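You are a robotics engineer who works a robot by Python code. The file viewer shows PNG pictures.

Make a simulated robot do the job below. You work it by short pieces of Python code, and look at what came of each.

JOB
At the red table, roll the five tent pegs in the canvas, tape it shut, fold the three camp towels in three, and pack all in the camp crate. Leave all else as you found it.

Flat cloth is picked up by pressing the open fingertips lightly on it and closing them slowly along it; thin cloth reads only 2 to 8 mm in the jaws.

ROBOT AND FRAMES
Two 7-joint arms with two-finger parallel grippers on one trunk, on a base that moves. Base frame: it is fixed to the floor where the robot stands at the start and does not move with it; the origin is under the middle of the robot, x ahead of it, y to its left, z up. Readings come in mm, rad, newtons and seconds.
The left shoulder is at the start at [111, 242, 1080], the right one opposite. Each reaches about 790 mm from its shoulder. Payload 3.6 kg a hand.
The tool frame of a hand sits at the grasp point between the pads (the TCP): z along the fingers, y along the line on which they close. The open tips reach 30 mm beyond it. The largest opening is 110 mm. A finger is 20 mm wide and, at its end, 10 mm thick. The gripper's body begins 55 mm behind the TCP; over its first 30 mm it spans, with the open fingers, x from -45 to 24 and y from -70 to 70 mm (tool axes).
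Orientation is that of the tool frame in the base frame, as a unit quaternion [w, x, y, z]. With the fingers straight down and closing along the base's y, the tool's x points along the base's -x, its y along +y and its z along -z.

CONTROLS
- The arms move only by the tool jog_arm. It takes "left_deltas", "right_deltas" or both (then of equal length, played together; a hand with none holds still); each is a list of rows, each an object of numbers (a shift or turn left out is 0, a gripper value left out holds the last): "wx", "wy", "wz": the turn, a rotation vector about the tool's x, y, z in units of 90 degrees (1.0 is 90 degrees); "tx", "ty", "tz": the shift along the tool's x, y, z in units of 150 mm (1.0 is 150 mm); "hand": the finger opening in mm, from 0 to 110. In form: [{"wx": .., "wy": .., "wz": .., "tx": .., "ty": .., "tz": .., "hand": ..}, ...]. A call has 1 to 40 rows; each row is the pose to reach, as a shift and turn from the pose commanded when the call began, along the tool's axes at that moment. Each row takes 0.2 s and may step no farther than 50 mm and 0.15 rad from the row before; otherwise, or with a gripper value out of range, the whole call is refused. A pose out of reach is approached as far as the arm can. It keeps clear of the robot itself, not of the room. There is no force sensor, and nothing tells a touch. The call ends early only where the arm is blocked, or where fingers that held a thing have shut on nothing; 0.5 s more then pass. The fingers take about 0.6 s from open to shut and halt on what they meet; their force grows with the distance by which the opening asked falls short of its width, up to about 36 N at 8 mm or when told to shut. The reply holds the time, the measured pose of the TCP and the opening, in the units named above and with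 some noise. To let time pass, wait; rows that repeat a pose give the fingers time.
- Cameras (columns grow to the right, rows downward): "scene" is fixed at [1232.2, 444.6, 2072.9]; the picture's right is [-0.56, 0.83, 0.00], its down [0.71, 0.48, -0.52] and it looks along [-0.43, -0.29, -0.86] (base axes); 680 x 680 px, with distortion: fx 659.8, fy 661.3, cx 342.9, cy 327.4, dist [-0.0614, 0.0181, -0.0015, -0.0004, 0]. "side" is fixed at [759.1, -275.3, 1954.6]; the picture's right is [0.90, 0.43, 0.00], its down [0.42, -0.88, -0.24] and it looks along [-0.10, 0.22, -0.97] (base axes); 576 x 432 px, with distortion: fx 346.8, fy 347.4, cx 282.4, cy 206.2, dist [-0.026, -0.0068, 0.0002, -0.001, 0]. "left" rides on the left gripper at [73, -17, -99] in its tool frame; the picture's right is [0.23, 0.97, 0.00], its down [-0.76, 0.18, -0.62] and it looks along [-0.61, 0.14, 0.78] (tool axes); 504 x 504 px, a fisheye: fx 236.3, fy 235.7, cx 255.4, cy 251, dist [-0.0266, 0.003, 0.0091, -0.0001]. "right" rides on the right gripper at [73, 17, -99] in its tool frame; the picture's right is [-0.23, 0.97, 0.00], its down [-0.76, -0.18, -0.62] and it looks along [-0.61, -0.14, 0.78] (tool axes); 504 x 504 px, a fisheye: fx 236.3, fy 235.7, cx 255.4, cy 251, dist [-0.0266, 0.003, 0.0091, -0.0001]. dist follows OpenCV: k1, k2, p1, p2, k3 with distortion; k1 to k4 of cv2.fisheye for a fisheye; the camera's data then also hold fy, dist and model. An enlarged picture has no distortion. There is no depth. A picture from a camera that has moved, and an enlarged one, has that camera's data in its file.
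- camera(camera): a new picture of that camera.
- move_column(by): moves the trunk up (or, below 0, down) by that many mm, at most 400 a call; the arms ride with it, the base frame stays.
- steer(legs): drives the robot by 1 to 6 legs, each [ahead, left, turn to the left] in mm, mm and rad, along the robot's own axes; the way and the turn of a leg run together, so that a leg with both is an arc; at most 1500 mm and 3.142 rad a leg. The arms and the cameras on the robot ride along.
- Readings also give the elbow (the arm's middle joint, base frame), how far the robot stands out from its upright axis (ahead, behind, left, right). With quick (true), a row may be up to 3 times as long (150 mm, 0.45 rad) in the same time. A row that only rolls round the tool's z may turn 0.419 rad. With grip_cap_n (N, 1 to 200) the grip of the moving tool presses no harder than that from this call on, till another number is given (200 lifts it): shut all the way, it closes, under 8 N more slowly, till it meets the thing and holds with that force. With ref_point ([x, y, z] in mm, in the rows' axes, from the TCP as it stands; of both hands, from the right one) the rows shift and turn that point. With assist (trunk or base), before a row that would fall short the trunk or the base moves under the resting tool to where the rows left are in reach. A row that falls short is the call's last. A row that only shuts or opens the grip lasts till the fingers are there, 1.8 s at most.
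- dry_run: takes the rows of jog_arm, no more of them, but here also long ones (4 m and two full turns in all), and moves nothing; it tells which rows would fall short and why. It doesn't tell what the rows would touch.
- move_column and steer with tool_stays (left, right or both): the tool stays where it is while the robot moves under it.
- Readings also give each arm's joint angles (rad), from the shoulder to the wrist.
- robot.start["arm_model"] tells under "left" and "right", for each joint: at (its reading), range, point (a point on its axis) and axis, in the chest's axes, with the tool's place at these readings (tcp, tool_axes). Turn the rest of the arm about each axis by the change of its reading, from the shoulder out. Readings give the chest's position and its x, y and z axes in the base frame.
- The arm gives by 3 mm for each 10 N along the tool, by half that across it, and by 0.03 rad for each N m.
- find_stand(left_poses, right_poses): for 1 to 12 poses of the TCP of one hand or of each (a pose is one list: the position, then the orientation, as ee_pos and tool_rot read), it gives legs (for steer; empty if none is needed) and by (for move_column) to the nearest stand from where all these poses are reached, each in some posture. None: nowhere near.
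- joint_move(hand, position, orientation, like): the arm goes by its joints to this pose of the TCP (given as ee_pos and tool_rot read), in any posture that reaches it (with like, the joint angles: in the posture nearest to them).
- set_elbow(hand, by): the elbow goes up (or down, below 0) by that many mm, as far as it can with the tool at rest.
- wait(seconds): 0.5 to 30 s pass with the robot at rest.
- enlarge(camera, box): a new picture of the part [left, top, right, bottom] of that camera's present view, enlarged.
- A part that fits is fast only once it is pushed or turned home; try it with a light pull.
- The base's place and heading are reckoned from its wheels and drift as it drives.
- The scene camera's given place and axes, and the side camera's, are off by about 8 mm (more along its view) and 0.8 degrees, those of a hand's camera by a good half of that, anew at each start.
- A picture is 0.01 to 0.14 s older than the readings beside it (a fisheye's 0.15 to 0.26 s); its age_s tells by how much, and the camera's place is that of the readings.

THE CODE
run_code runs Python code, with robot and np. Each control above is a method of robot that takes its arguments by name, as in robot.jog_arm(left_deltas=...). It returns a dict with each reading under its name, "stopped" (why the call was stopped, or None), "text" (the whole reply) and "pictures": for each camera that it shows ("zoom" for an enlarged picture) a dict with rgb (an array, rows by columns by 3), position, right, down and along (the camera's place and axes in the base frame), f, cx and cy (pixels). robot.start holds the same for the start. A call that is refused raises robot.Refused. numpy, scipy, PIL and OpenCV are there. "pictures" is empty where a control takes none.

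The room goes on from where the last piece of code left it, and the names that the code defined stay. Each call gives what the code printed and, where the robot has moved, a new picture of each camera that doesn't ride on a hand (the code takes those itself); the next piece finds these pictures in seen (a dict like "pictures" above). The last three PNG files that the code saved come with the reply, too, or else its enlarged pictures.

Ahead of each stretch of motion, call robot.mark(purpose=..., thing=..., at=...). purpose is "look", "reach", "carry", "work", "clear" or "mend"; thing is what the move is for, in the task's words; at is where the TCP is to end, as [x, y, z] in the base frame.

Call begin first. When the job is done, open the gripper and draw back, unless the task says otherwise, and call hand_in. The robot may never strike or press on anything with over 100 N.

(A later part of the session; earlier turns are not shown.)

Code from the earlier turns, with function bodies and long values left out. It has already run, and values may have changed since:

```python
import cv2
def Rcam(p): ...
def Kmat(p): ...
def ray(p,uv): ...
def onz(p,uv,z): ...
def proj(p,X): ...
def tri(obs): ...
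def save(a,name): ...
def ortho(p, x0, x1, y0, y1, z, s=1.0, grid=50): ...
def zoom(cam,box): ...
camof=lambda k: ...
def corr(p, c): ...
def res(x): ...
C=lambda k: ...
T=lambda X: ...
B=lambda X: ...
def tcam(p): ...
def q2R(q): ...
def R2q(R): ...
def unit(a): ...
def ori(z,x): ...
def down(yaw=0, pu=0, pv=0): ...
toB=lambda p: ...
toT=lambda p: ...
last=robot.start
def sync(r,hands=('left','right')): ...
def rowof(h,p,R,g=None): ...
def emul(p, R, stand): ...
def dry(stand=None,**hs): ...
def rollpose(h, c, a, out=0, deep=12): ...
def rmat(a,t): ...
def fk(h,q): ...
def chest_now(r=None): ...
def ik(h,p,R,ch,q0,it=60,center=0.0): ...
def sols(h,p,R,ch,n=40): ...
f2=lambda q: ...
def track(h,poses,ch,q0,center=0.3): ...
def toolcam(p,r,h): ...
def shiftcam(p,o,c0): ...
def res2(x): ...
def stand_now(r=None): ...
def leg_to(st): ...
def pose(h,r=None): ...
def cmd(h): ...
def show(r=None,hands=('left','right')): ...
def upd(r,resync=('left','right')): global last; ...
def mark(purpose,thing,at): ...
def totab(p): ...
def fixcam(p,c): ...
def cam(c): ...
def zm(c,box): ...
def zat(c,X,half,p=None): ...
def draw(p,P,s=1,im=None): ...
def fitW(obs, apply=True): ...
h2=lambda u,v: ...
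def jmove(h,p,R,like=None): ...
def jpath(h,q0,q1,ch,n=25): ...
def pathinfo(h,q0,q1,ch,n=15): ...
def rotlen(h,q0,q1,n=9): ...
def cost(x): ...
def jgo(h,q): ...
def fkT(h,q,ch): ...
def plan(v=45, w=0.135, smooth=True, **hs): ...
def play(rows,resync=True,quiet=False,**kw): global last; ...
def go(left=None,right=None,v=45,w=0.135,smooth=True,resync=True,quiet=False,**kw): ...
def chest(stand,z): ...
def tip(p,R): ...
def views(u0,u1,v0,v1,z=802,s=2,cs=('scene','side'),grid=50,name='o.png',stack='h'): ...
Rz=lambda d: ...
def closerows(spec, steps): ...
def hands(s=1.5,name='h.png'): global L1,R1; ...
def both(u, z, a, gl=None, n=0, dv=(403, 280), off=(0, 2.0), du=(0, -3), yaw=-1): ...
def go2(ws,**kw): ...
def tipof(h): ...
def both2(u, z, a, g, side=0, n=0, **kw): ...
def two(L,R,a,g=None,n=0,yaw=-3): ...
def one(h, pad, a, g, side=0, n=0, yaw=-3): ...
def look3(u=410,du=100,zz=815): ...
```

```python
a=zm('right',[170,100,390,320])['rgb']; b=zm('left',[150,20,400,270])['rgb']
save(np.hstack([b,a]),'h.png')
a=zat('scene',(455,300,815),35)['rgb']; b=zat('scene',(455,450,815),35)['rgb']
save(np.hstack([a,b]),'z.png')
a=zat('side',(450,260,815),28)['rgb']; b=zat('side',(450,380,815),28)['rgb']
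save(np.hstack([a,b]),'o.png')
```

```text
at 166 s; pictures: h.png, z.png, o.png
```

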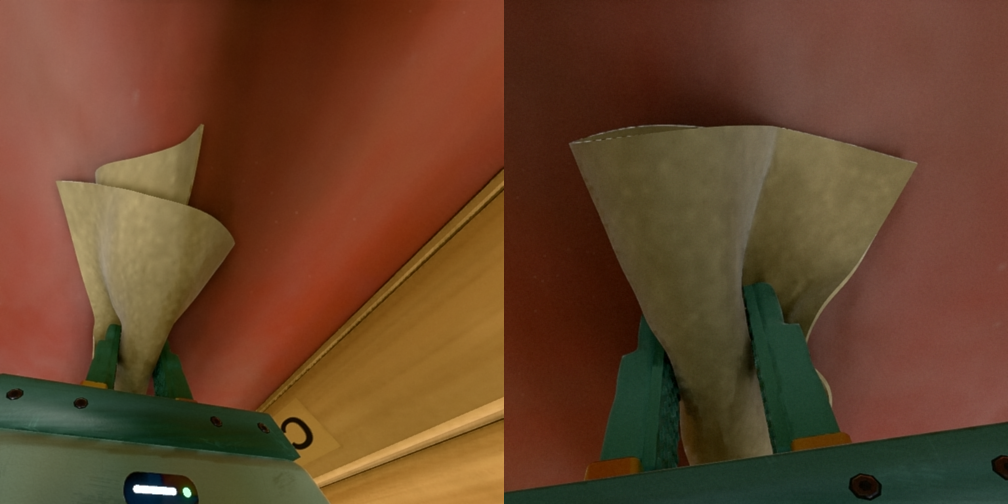

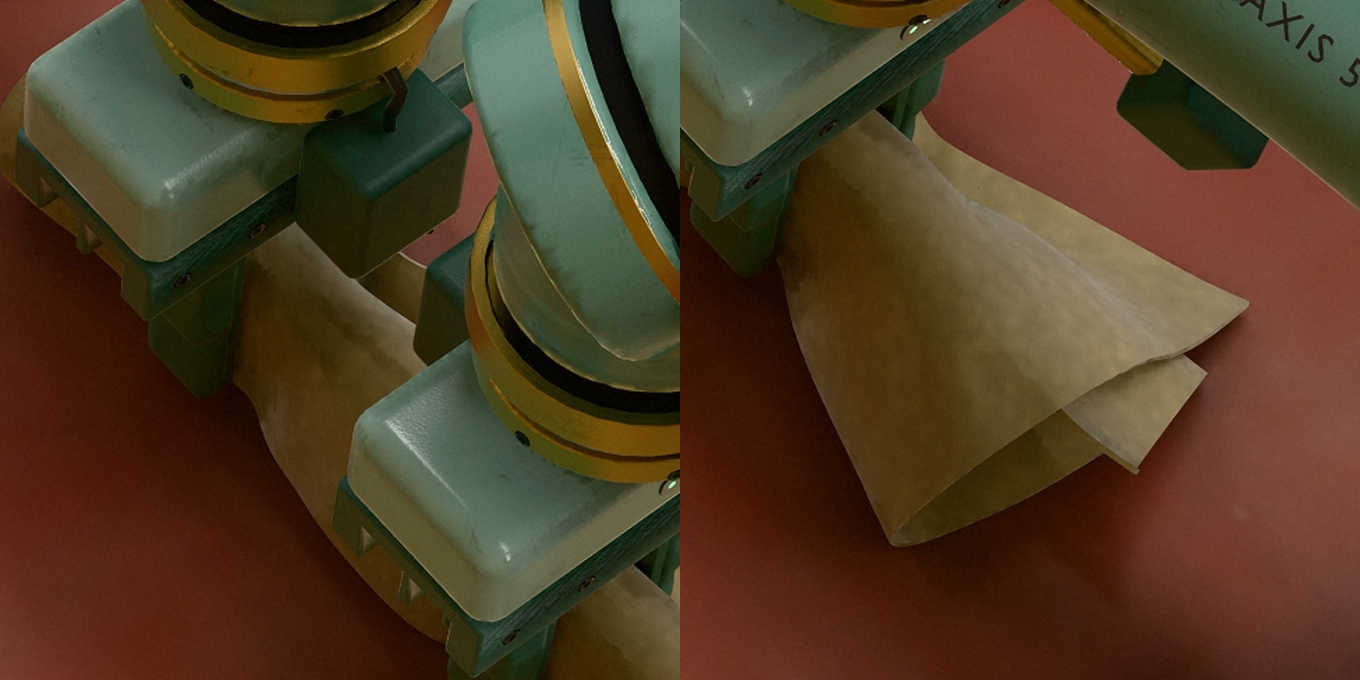

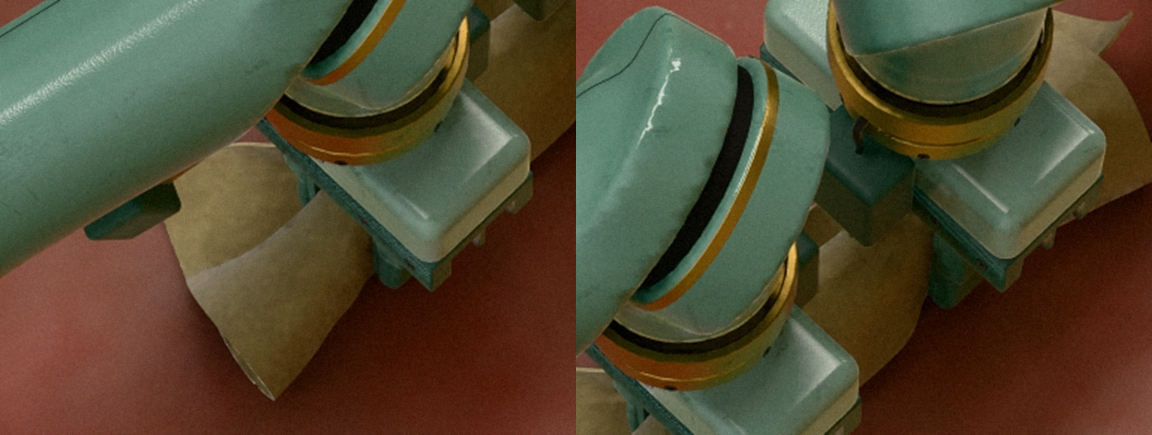

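```python
mark('work','canvas: draw the left side of the wrap tight',[437,412,834])
r=go(left=[one('left',(462,391,805),0,38,0,1,yaw=0),one('left',(442,412,803),7,43,-1,2,yaw=0),one('left',(442,412,798.3),7,43,-1,1,yaw=0)],resync=False)
r=go(left=[one('left',(412,412,798.3),7,73,-1,6,yaw=0)],resync=False)
look3(430,110,815)
```

```text
left t=166.8 [459.5 411.4 833.3] err [-0.2 -0.6  2.6] z [0.12, -0.0, -0.99] x [0.0, 1.0, -0.0] w 42.9 q [1.06, 0.53, -1.49, 2.0, 1.45, -1.88, 0.49]
left t=168.5 [445.4 412.4 834.3] err [0.8 0.4 1.8] z [0.12, -0.0, -0.99] x [-0.0, 1.0, -0.0] w 73.3 q [1.06, 0.55, -1.51, 2.05, 1.46, -1.9, 0.54]
at 170 s; pictures: scene, side, h.png, o.png, z.png
```

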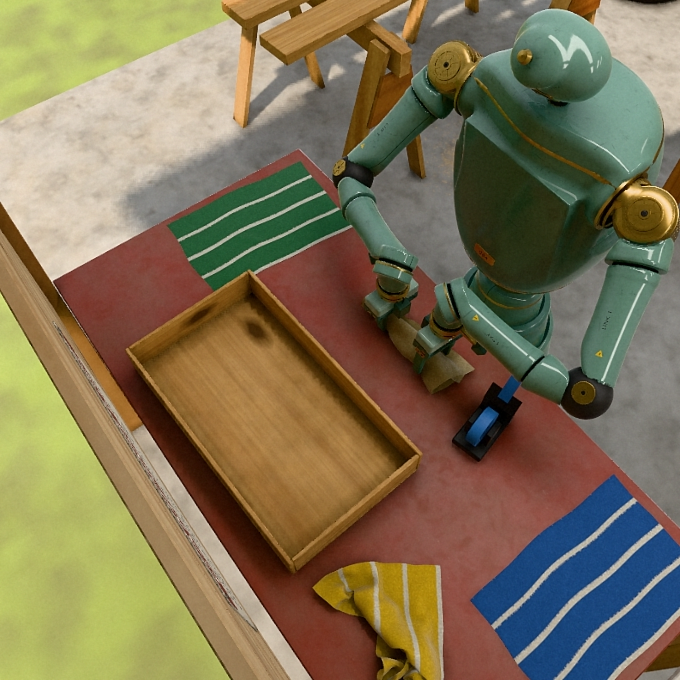

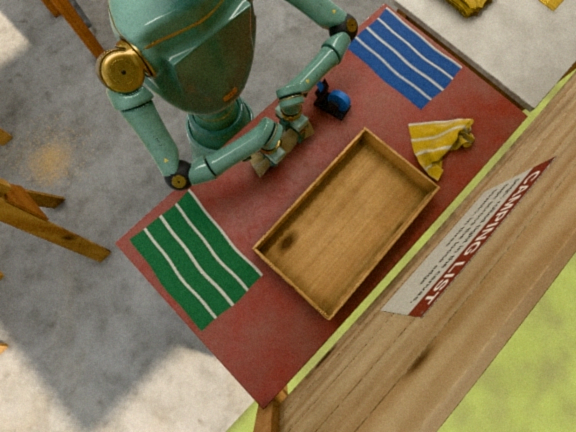

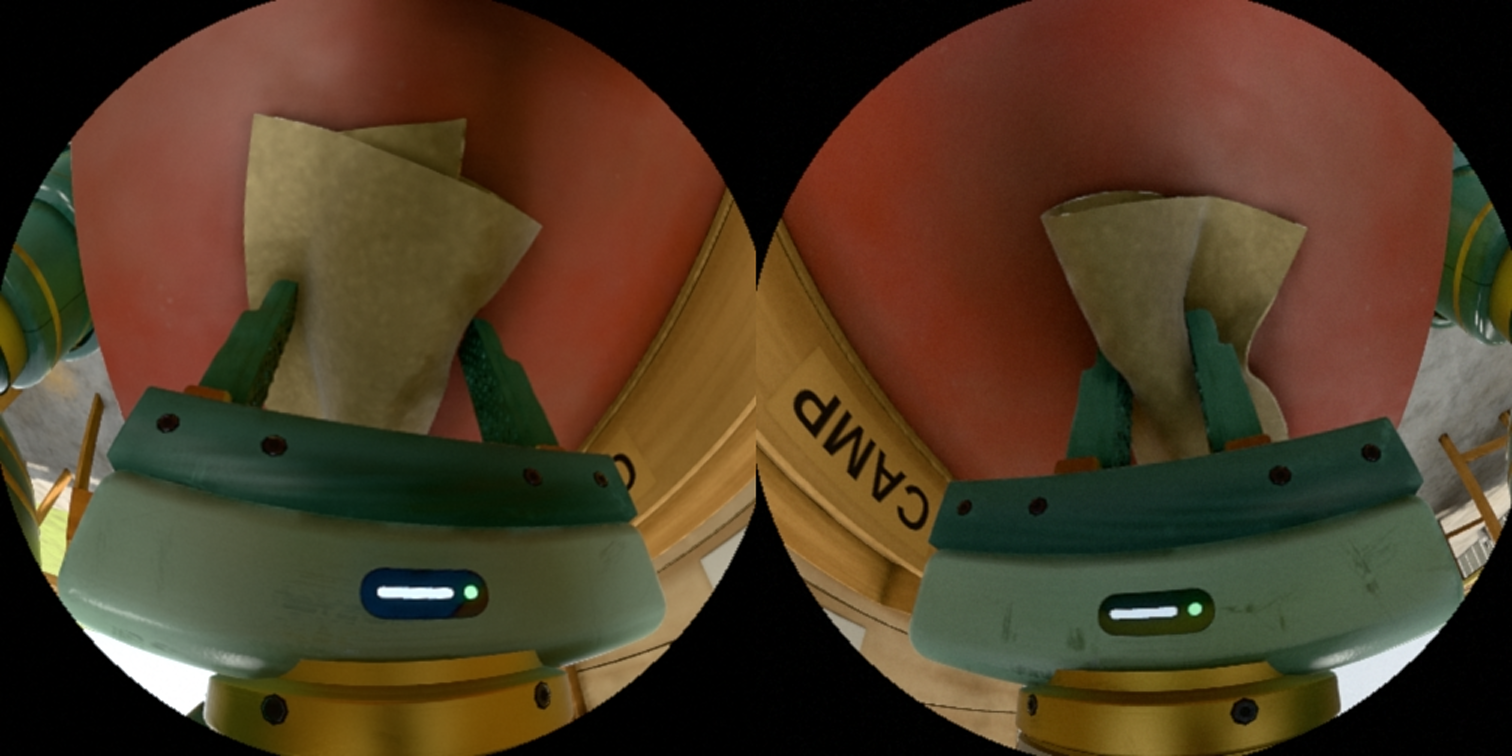

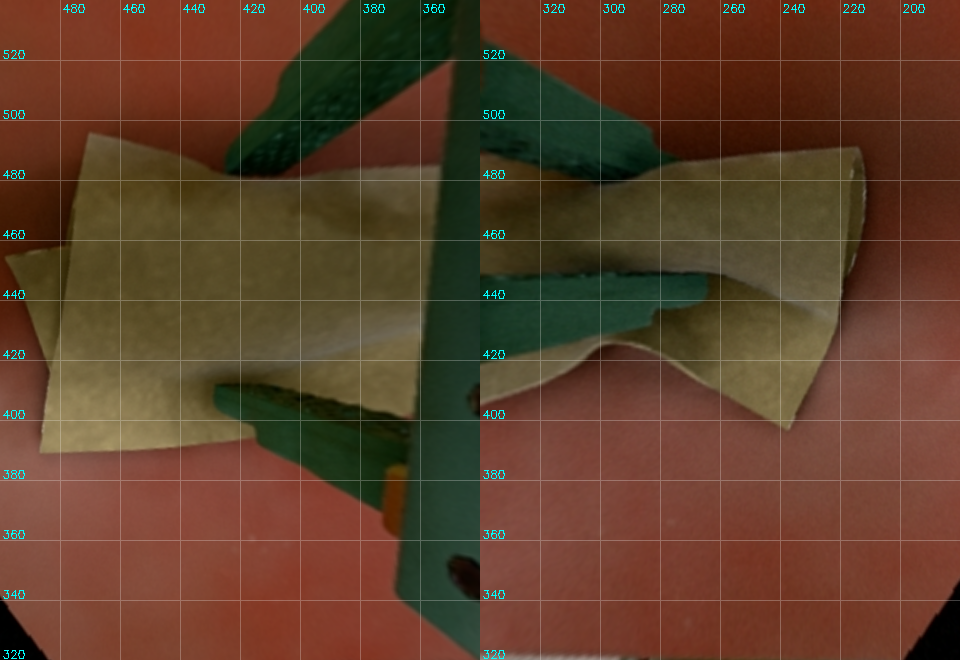

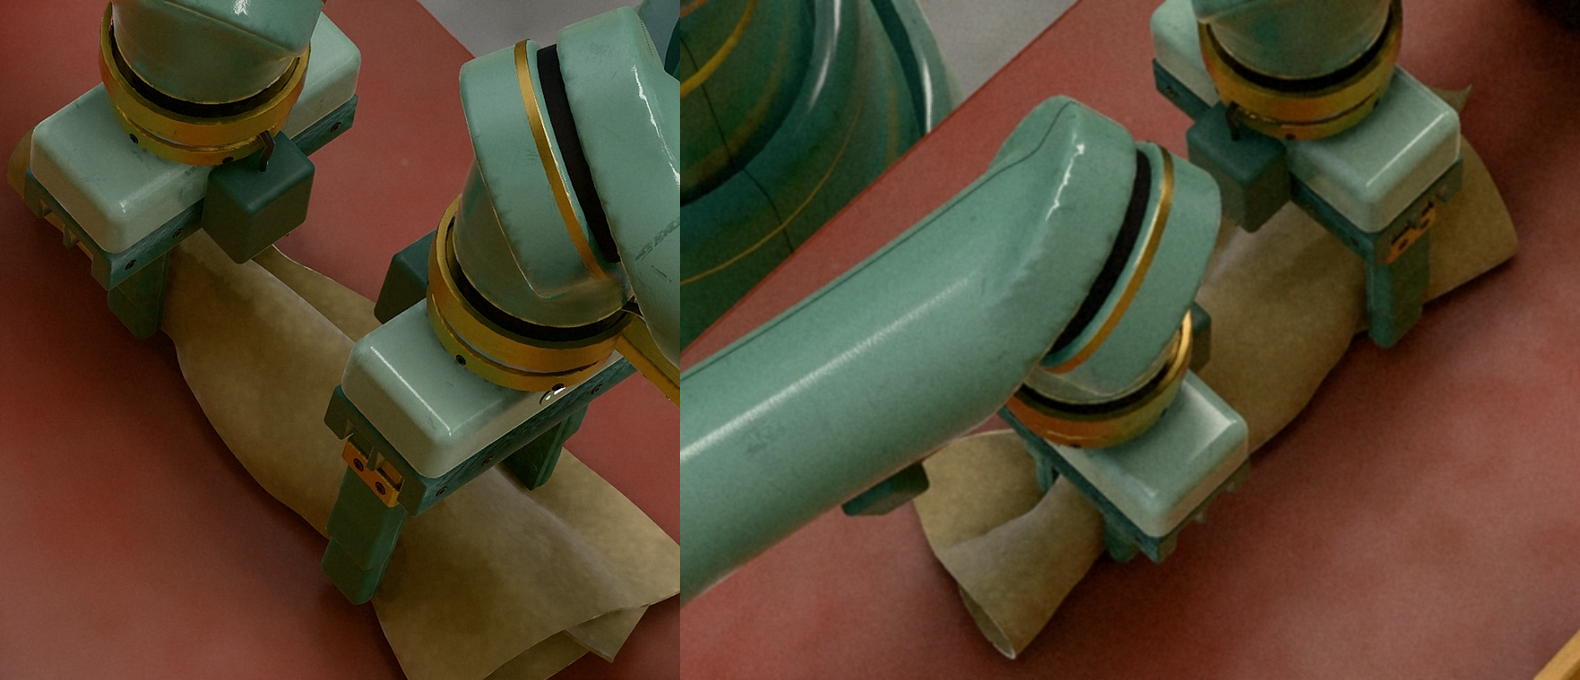

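```python
r=go(left=[one('left',(390,412,798.3),7,95,-1,5,yaw=0)],resync=False)
look3(430,110,815)
```

```text
left t=171.2 [434.3 411.8 836.1] err [ 0.8 -0.2  2.2] z [0.12, -0.0, -0.99] x [-0.0, 1.0, -0.0] w 94.7 q [1.06, 0.55, -1.52, 2.09, 1.45, -1.92, 0.58]
at 171 s; pictures: scene, side, h.png, o.png, z.png
```

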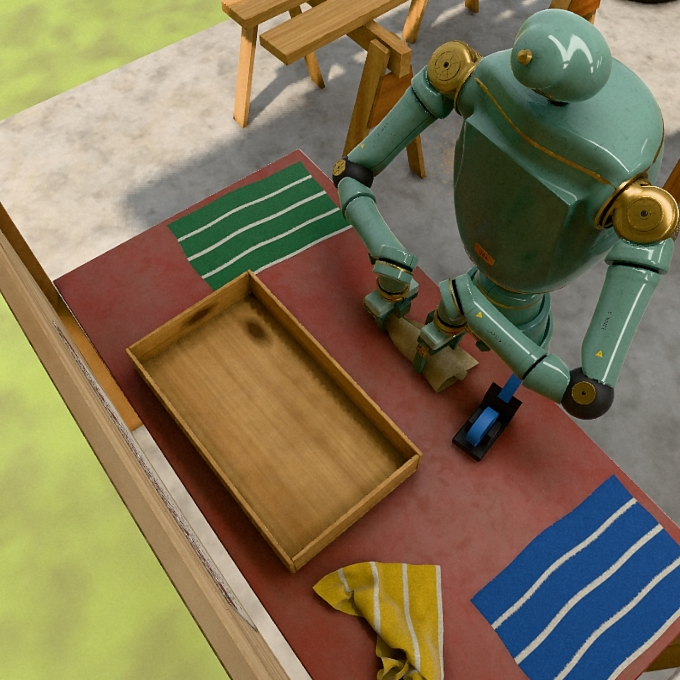

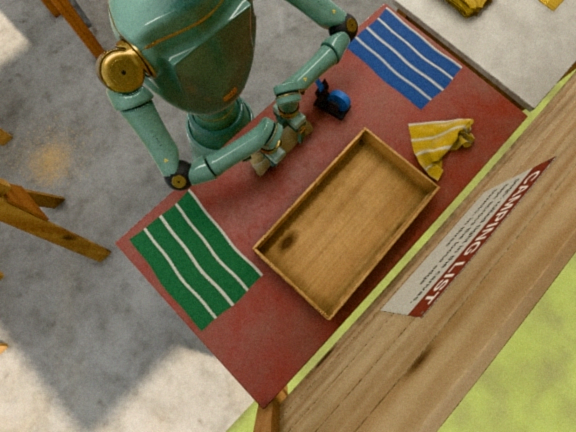

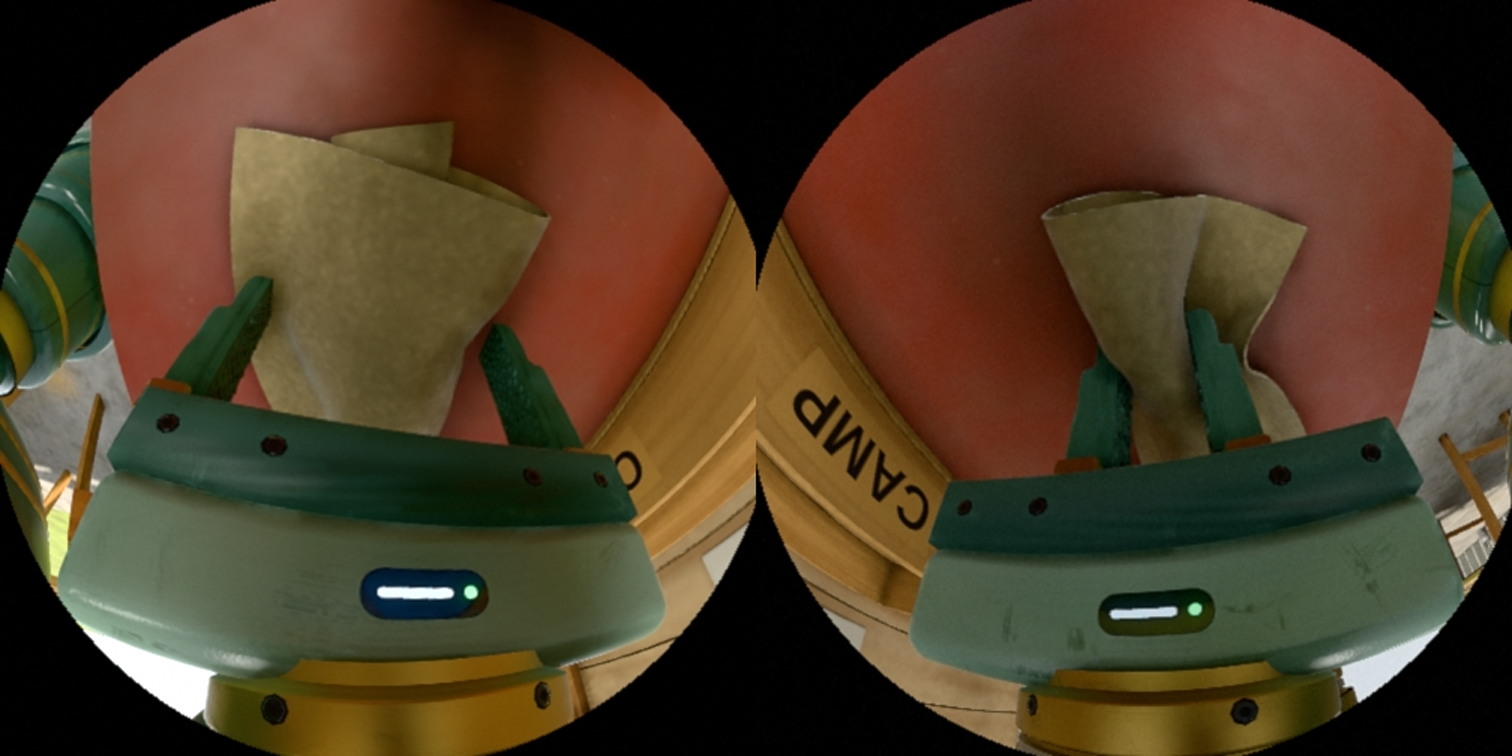

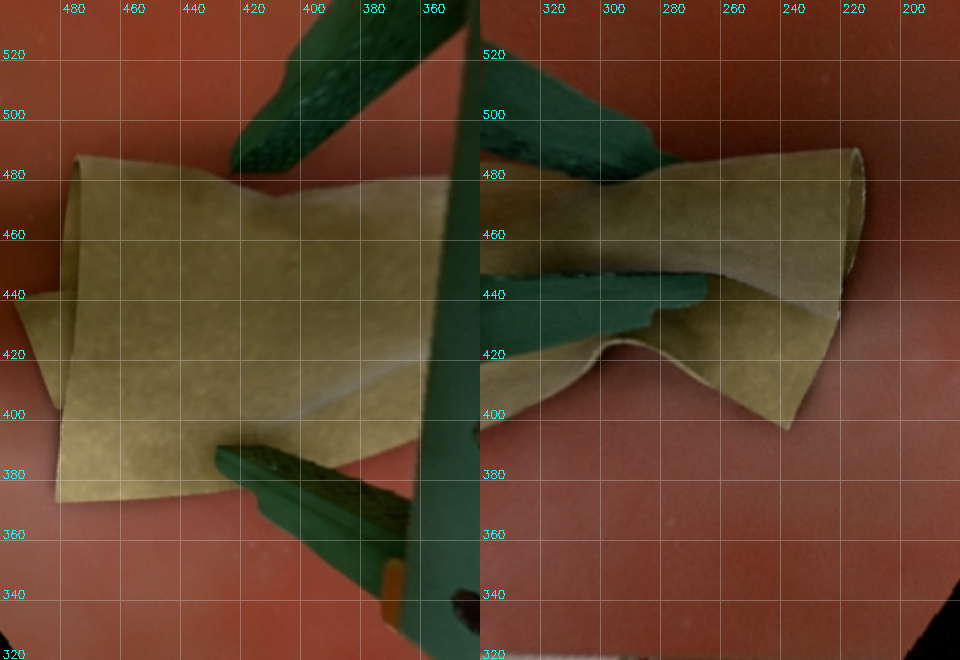

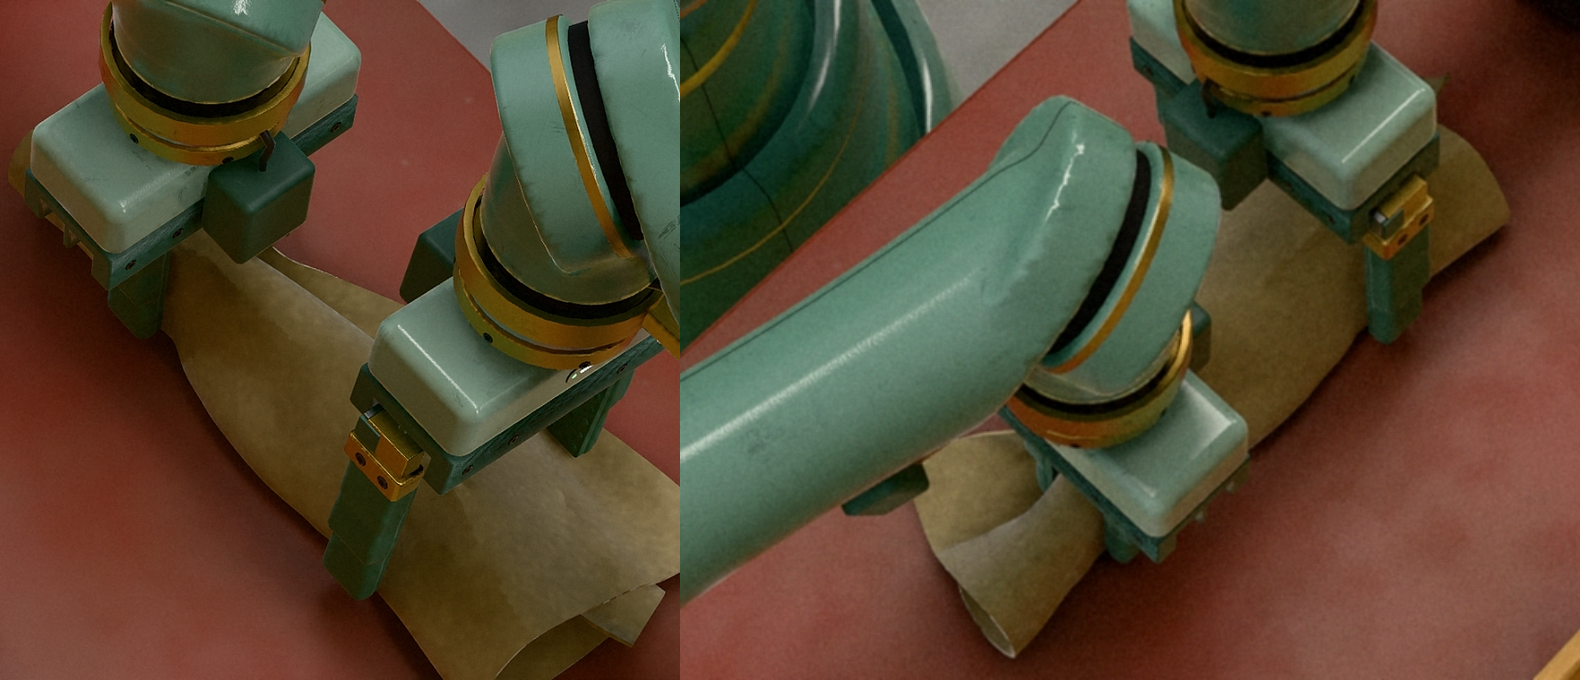

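```python
ZL=zm('left',[130,50,400,320]); ZS=zat('scene',(430,470,810),32); ZD=zat('side',(430,460,810),24); ZR=zm('right',[170,100,390,320])
save(np.hstack([cv2.resize(ZL['rgb'],None,fx=1.5,fy=1.5,interpolation=cv2.INTER_CUBIC),cv2.resize(ZR['rgb'],None,fx=1.5,fy=1.5,interpolation=cv2.INTER_CUBIC)]),'h.png'); save(ZS['rgb'],'z.png'); save(ZD['rgb'],'o.png')
```

```text
at 171 s; pictures: h.png, z.png, o.png
```

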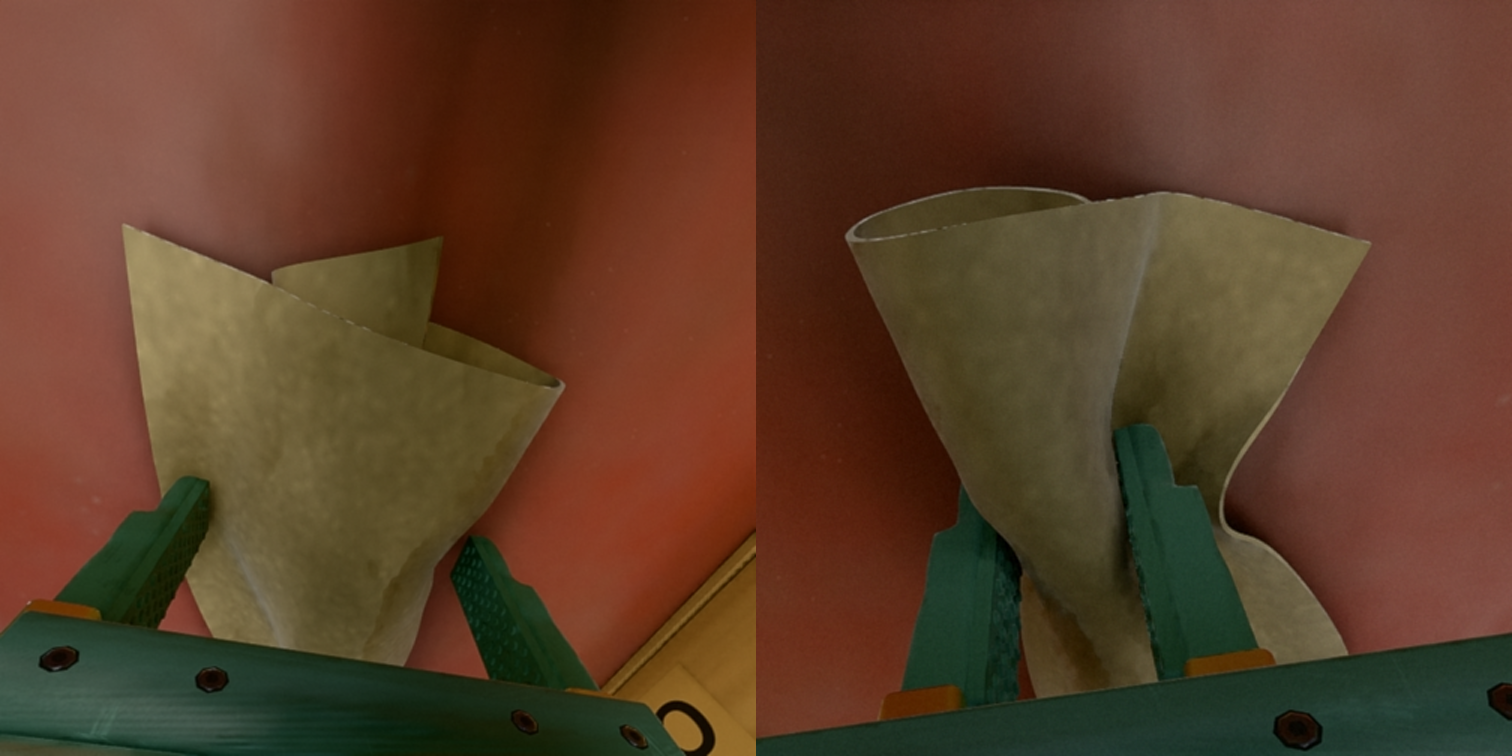

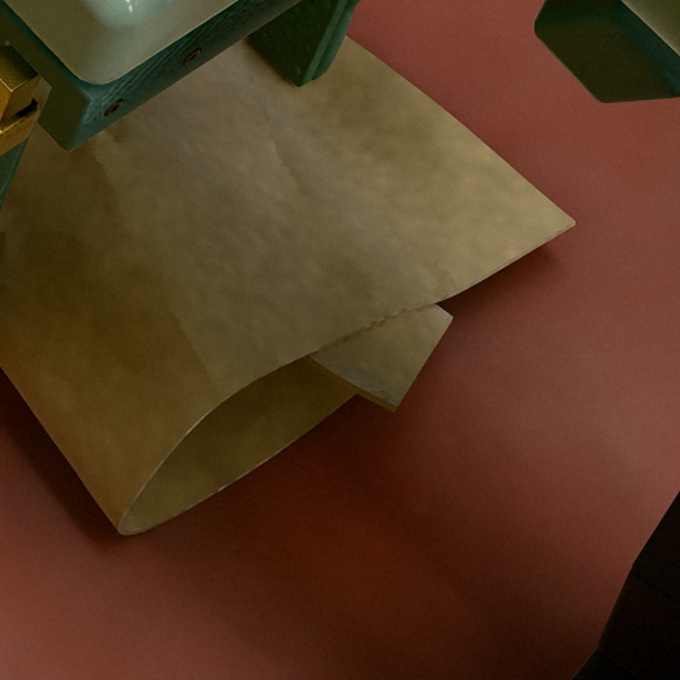

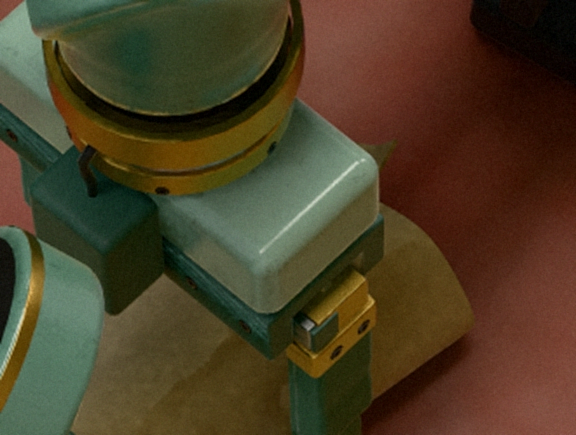

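```python
h15=lambda x,y:((x+0.5)/1.5-0.5,(y+0.5)/1.5-0.5)
for nm,a,b in [('inner corner',(443,236),(394,410)),('inner fold',(273,271),(452,318)),('tail corner',(123,225),(576,224)),('front fold',(565,385),(121,533)),('finger near +v inner',(209,481),(303,85))]:
    print(nm,tri([(ZL,h15(*a)),(ZS,b)]), onz(ZL,h15(*a),802), onz(ZS,b,802))
print(onz(ZL,h15(430,322),801),onz(ZS,(356,395),801))
print(onz(ZD,(395,141),810))
```

```text
inner corner (array([438.6, 493.6, 826.2]), [1.5, 1.5]) [445.2 497.6 802. ] [428.  485.7 802. ]
inner fold (array([405.2, 479.8, 805.4]), [1.5, 1.5]) [404.5 481.1 802. ] [404.3 477.5 802. ]
tail corner (array([373.6, 480.8, 812.9]), [1.2, 1.2]) [369.7 481.5 802. ] [369.  477.1 802. ]
front fold (array([493.3, 474.6, 809.2]), [0.1, 0.1]) [498.4 474.  802. ] [490.3 472.7 802. ]
finger near +v inner (array([389.2, 417.8, 796. ]), [1.0, 1.0]) [390.3 421.7 802. ] [391.6 418.7 802. ]
[448.9 479.9 801. ] [431.3 478.3 801. ]
[433.7 501.3 810. ]
at 171 s; pictures: none, as the robot has not moved
```

```python
a=-28
zt=np.array([np.sin(np.radians(a)),0,-np.cos(np.radians(a))])
C=np.array([438.6,453.6,826.])
pre=C-zt*22+[0,1,0]
Lw=[one('left',(390,412,812),7,95,-1,1,yaw=0),one('left',(440,420,850),0,80,0,2,yaw=0),one('left',(448,440,856),-15,45,0,2,yaw=0),one('left',pre,a,20,0,3,yaw=0)]
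pR,RR=cmd('right')
Rw=[(pR,RR,None,1),(pR+[0,-4,0],RR,None,2),(pR+[0,-24,0],RR,None,2),(pR+[0,-40,0],RR,None,3)]
print(dry(left=Lw,right=Rw)['text'][:600])
mark('reach','inner flap corner of the canvas',Lw[-1][0])
r=go(left=Lw,right=Rw,resync=False)
ZL=zm('left',[130,100,400,370]); ZS=zat('scene',(440,440,815),32)
save(np.hstack([cv2.resize(ZL['rgb'],(680,680),interpolation=cv2.INTER_CUBIC),ZS['rgb']]),'z.png'); hands()
```

```text
every row is in reach
left t=173.9 [462.7 454.6 872.7] err [-0.3 -0.   0.8] z [-0.47, 0.0, -0.88] x [0.0, 1.0, 0.0] w 50.8 q [1.23, 0.55, -1.46, 1.66, 2.31, -2.09, 0.26]
right t=173.9 [463. 238. 838.] err [-0.  -0.   0.5] z [0.0, -0.01, -1.0] x [-0.0, -1.0, 0.01] w 25.4 q [0.83, 0.41, -1.15, 1.9, 1.62, -2.24, 0.46]
at 175 s; pictures: scene, side, z.png, h.png
```

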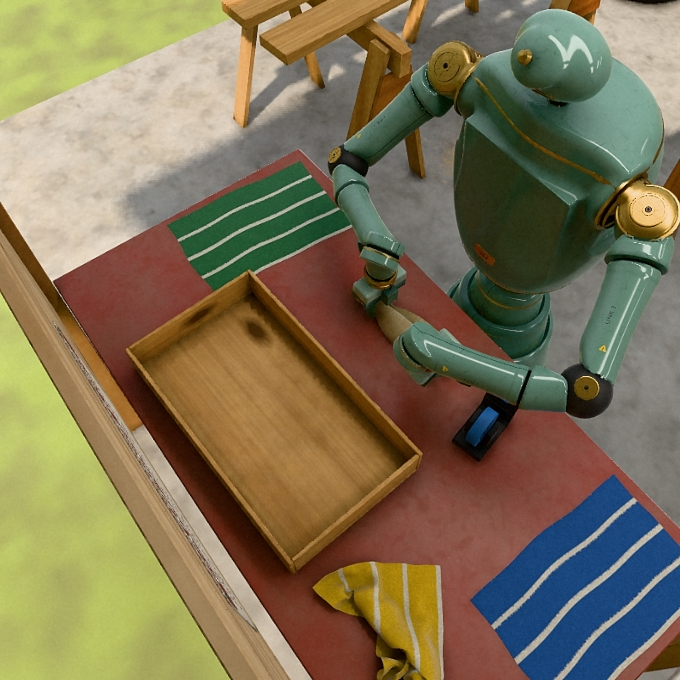

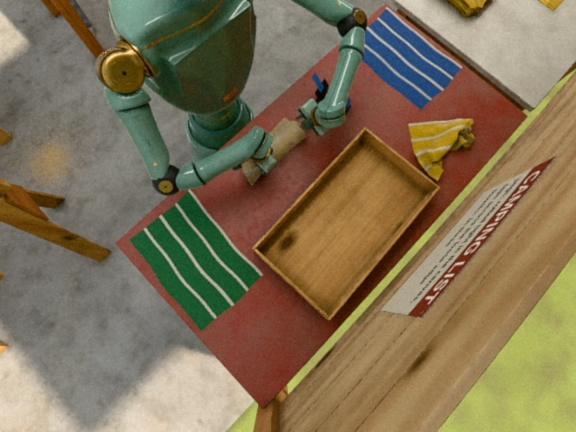

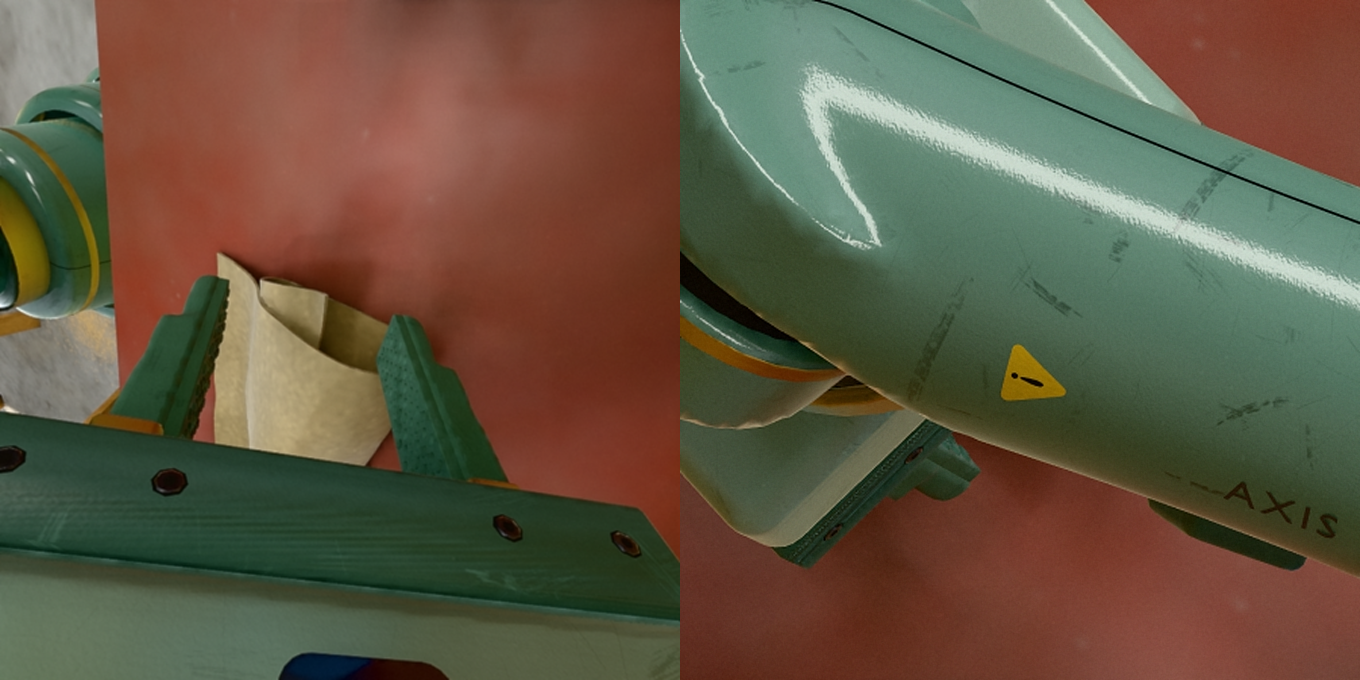

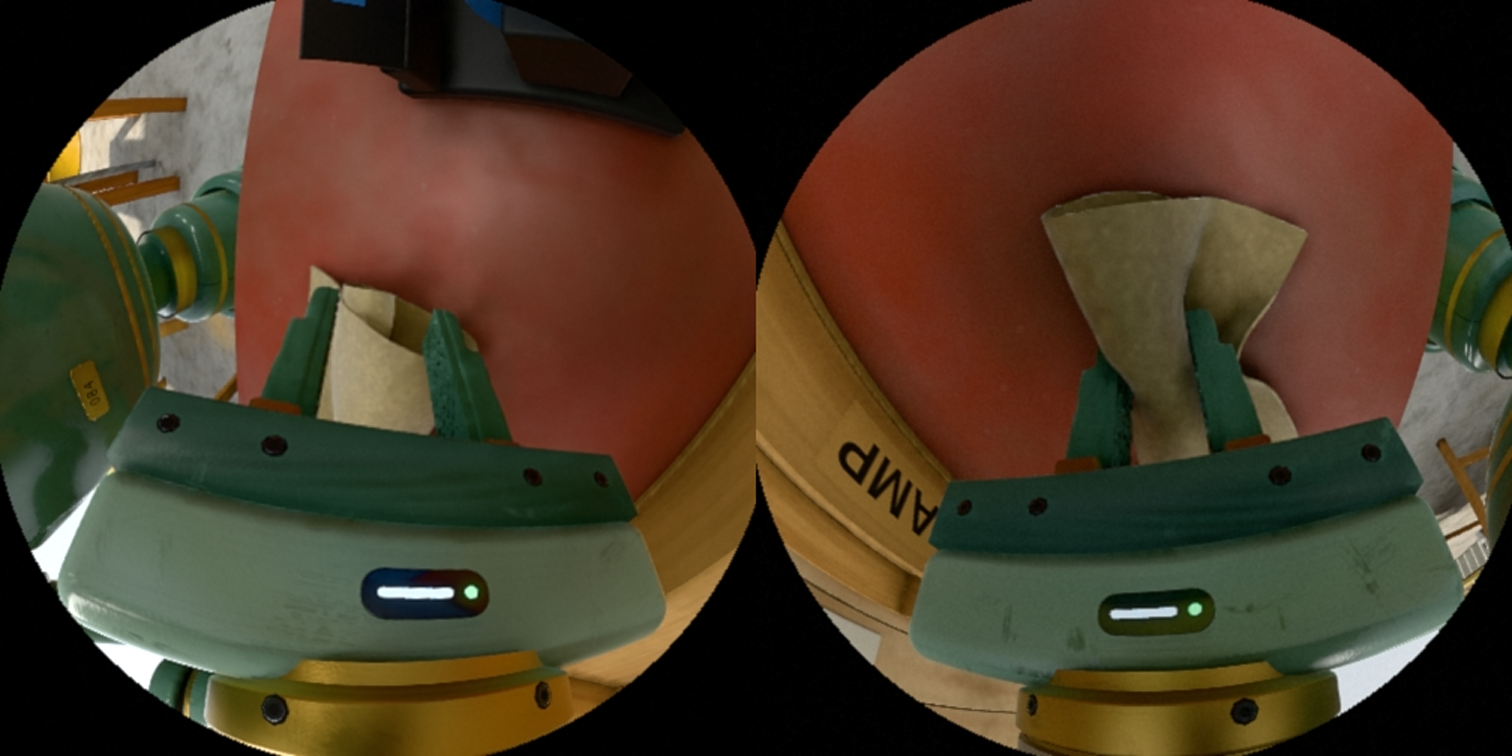

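```python
rr=robot.camera(camera='left'); print({k:v for k,v in rr.items() if k in('left_width','right_width','time')}, rr['text'][:300])
ZL=zm('left',[190,160,330,300]); ZD=zat('side',(440,420,815),24); ZS=zat('scene',(440,330,815),40)
save(cv2.resize(ZL['rgb'],None,fx=2,fy=2,interpolation=cv2.INTER_CUBIC),'h.png'); save(cv2.resize(ZD['rgb'],None,fx=2,fy=2,interpolation=cv2.INTER_CUBIC),'o.png'); save(ZS['rgb'],'z.png')
```

```text
{} taken
at 175 s; pictures: h.png, o.png, z.png
```

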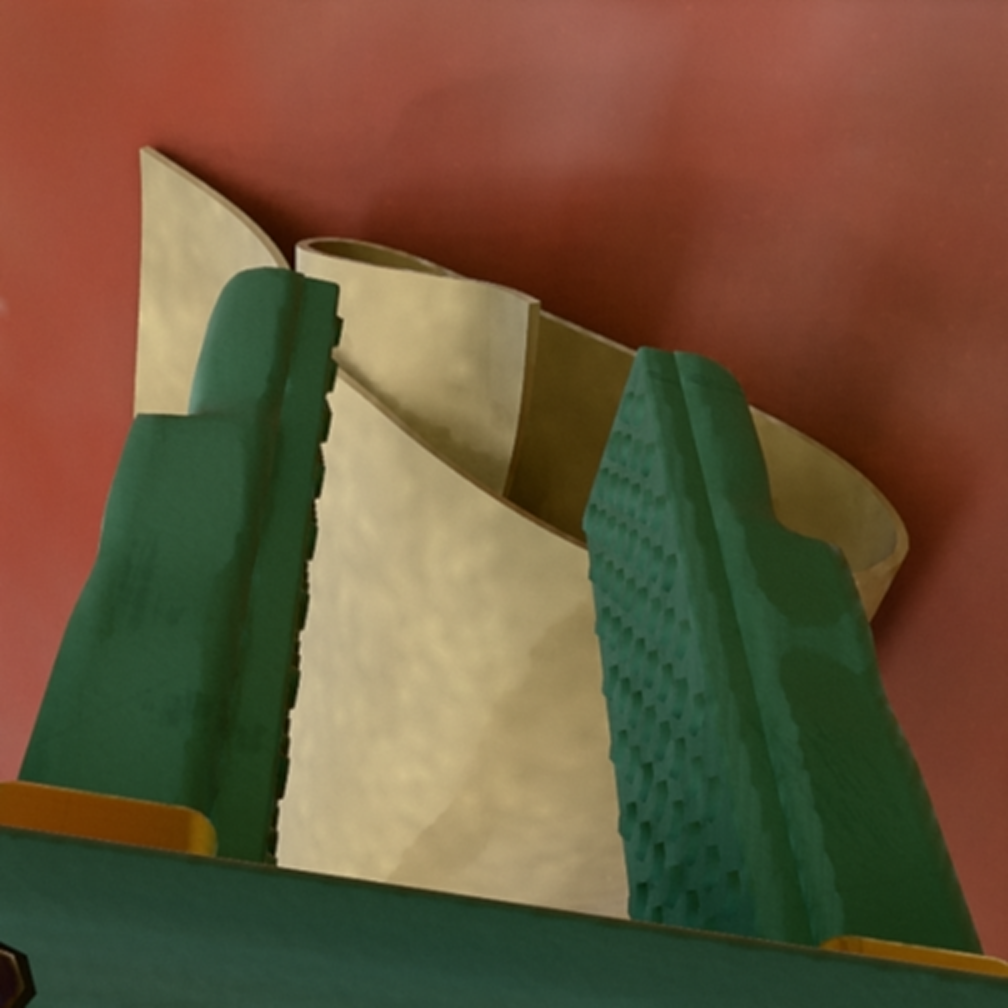

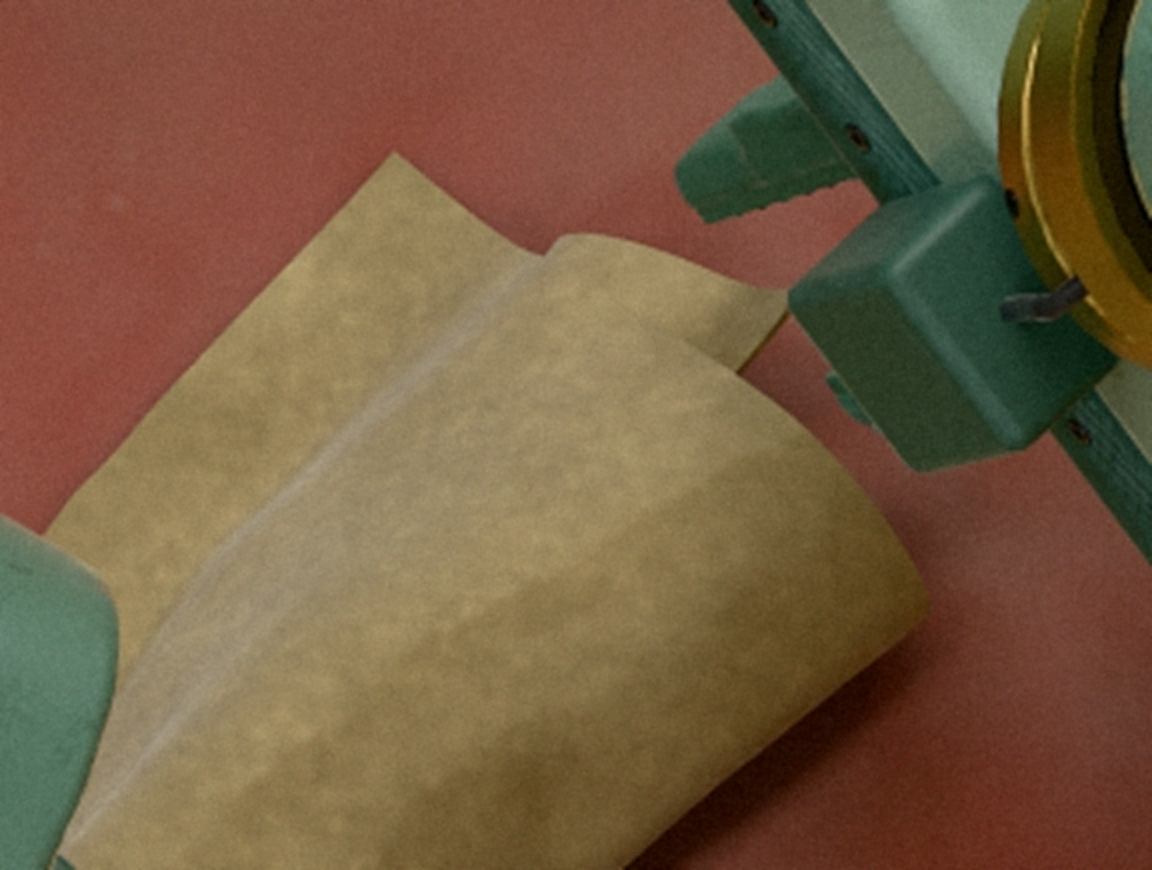

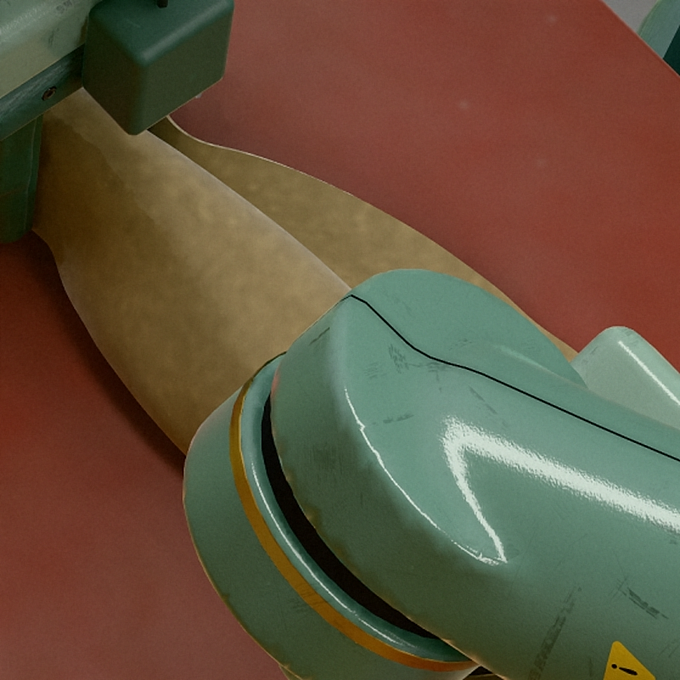

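```python
for nm,a,b in [('inner corner',(539,301),(803,290)),('inner fold',(297,247),(560,238)),('tail corner',(143,148),(394,152)),('front fold',(908,545),(930,605))]:
    print(nm,tri([(ZL,h2(*a)),(ZD,h2(*b))]))
# fingertip check (near finger inner tip edge -v corner as seen by side)
p,R=pose('left'); 
for sx in(-10,10):
    X=p+R.apply([sx,-25.4,30]); print(X, (proj(ZD,X)+0.5)*2, (proj(ZL,X)+0.5)*2)
for z in (815,820,825,830,835): print(z, onz(ZL,h2(505,498),z), onz(ZD,h2(738,374),z))
print(last['text'][:1500])
```

```text
inner corner (array([446.2, 457.3, 824.5]), [1.1, 1.1])
inner fold (array([409.2, 443.7, 810.1]), [1.4, 1.4])
tail corner (array([376.8, 441.1, 797.9]), [1.4, 1.4])
front fold (array([490.4, 440.5, 807. ]), [1.1, 1.1])
[426.2 444.6 858. ] [652.6 142.6] [189.1 444.8]
[426.2 464.6 858.1] [748.3  54.6] [214. 254.]
815 [444.3 427.3 815. ] [447.1 444.2 815. ]
820 [445.9 430.5 820. ] [448.7 442.2 820. ]
825 [447.6 433.7 825. ] [450.3 440.2 825. ]
830 [449.3 436.9 830. ] [451.9 438.2 830. ]
835 [451.  440.1 835. ] [453.5 436.2 835. ]
time: 173.9
left_ee_pos: [584.0, 278.0, 872.7]
left_tool_rot: [-0.197, 0.79, 0.564, -0.139]
left_width: 50.8
left_joint angles: [1.23, 0.548, -1.457, 1.658, 2.306, -2.086, 0.26]
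left_elbow: [605.9, 529.0, 1080.9]
right_ee_pos: [513.8, 73.1, 838.0]
right_tool_rot: [-0.002, -0.58, 0.815, -0.002]
right_width: 25.4
right_joint angles: [0.834, 0.412, -1.154, 1.899, 1.62, -2.239, 0.456]
right_elbow: [317.1, -135.0, 987.0]
left joints allow a turn about the tool's z of: [3.665, -3.491]
right joints allow a turn about the tool's z of: [2.443, -3.316]
trunk travel left (down, up): [-321.0, 442.0]
robot x, y, heading: [176.3, 277.0, -0.34]
stands out: [530.0, 310.0, 440.0, 410.0]
chest position: [223.5, 261.6, 1207.8]
chest axes: [[0.9348, -0.3307, -0.1295], [0.3335, 0.9428, 0.0], [0.1221, -0.0432, 0.9916]]
at 175 s; pictures: none, as the robot has not moved
```

```python
a=-33
mark('reach','inner flap corner of the canvas',one('left',(437.5,454,812.5),a,20,0,0,yaw=0)[0])
r=go(left=[one('left',(449,454,831),a,20,0,2,yaw=0),one('left',(437.5,454,812.5),a,20,0,3,yaw=0)],resync=False,grip_cap_n=200)
ZL0=zm('left',[190,160,330,300])
p,R=cmd('left')
r=play({'left':[(p,R,0.)]},resync=False)
ZL=zm('left',[190,160,330,300]); ZD=zat('side',(440,420,815),24)
save(np.hstack([ZL0['rgb'],ZL['rgb']]),'h.png'); save(cv2.resize(ZD['rgb'],None,fx=1.5,fy=1.5,interpolation=cv2.INTER_CUBIC),'o.png')
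```

```text
left t=176.8 [453.6 454.4 838.4] err [-0.2  0.4  0.7] z [-0.55, -0.0, -0.84] x [-0.0, 1.0, -0.0] w 19.8 q [1.16, 0.51, -1.47, 1.54, 2.31, -2.08, 0.18]
left t=177.3 [453.9 454.5 837.9] err [0.1 0.5 0.2] z [-0.55, -0.0, -0.84] x [-0.0, 1.0, -0.0] w 1.7 q [1.16, 0.51, -1.47, 1.54, 2.31, -2.08, 0.18]
at 177 s; pictures: scene, side, h.png, o.png
```

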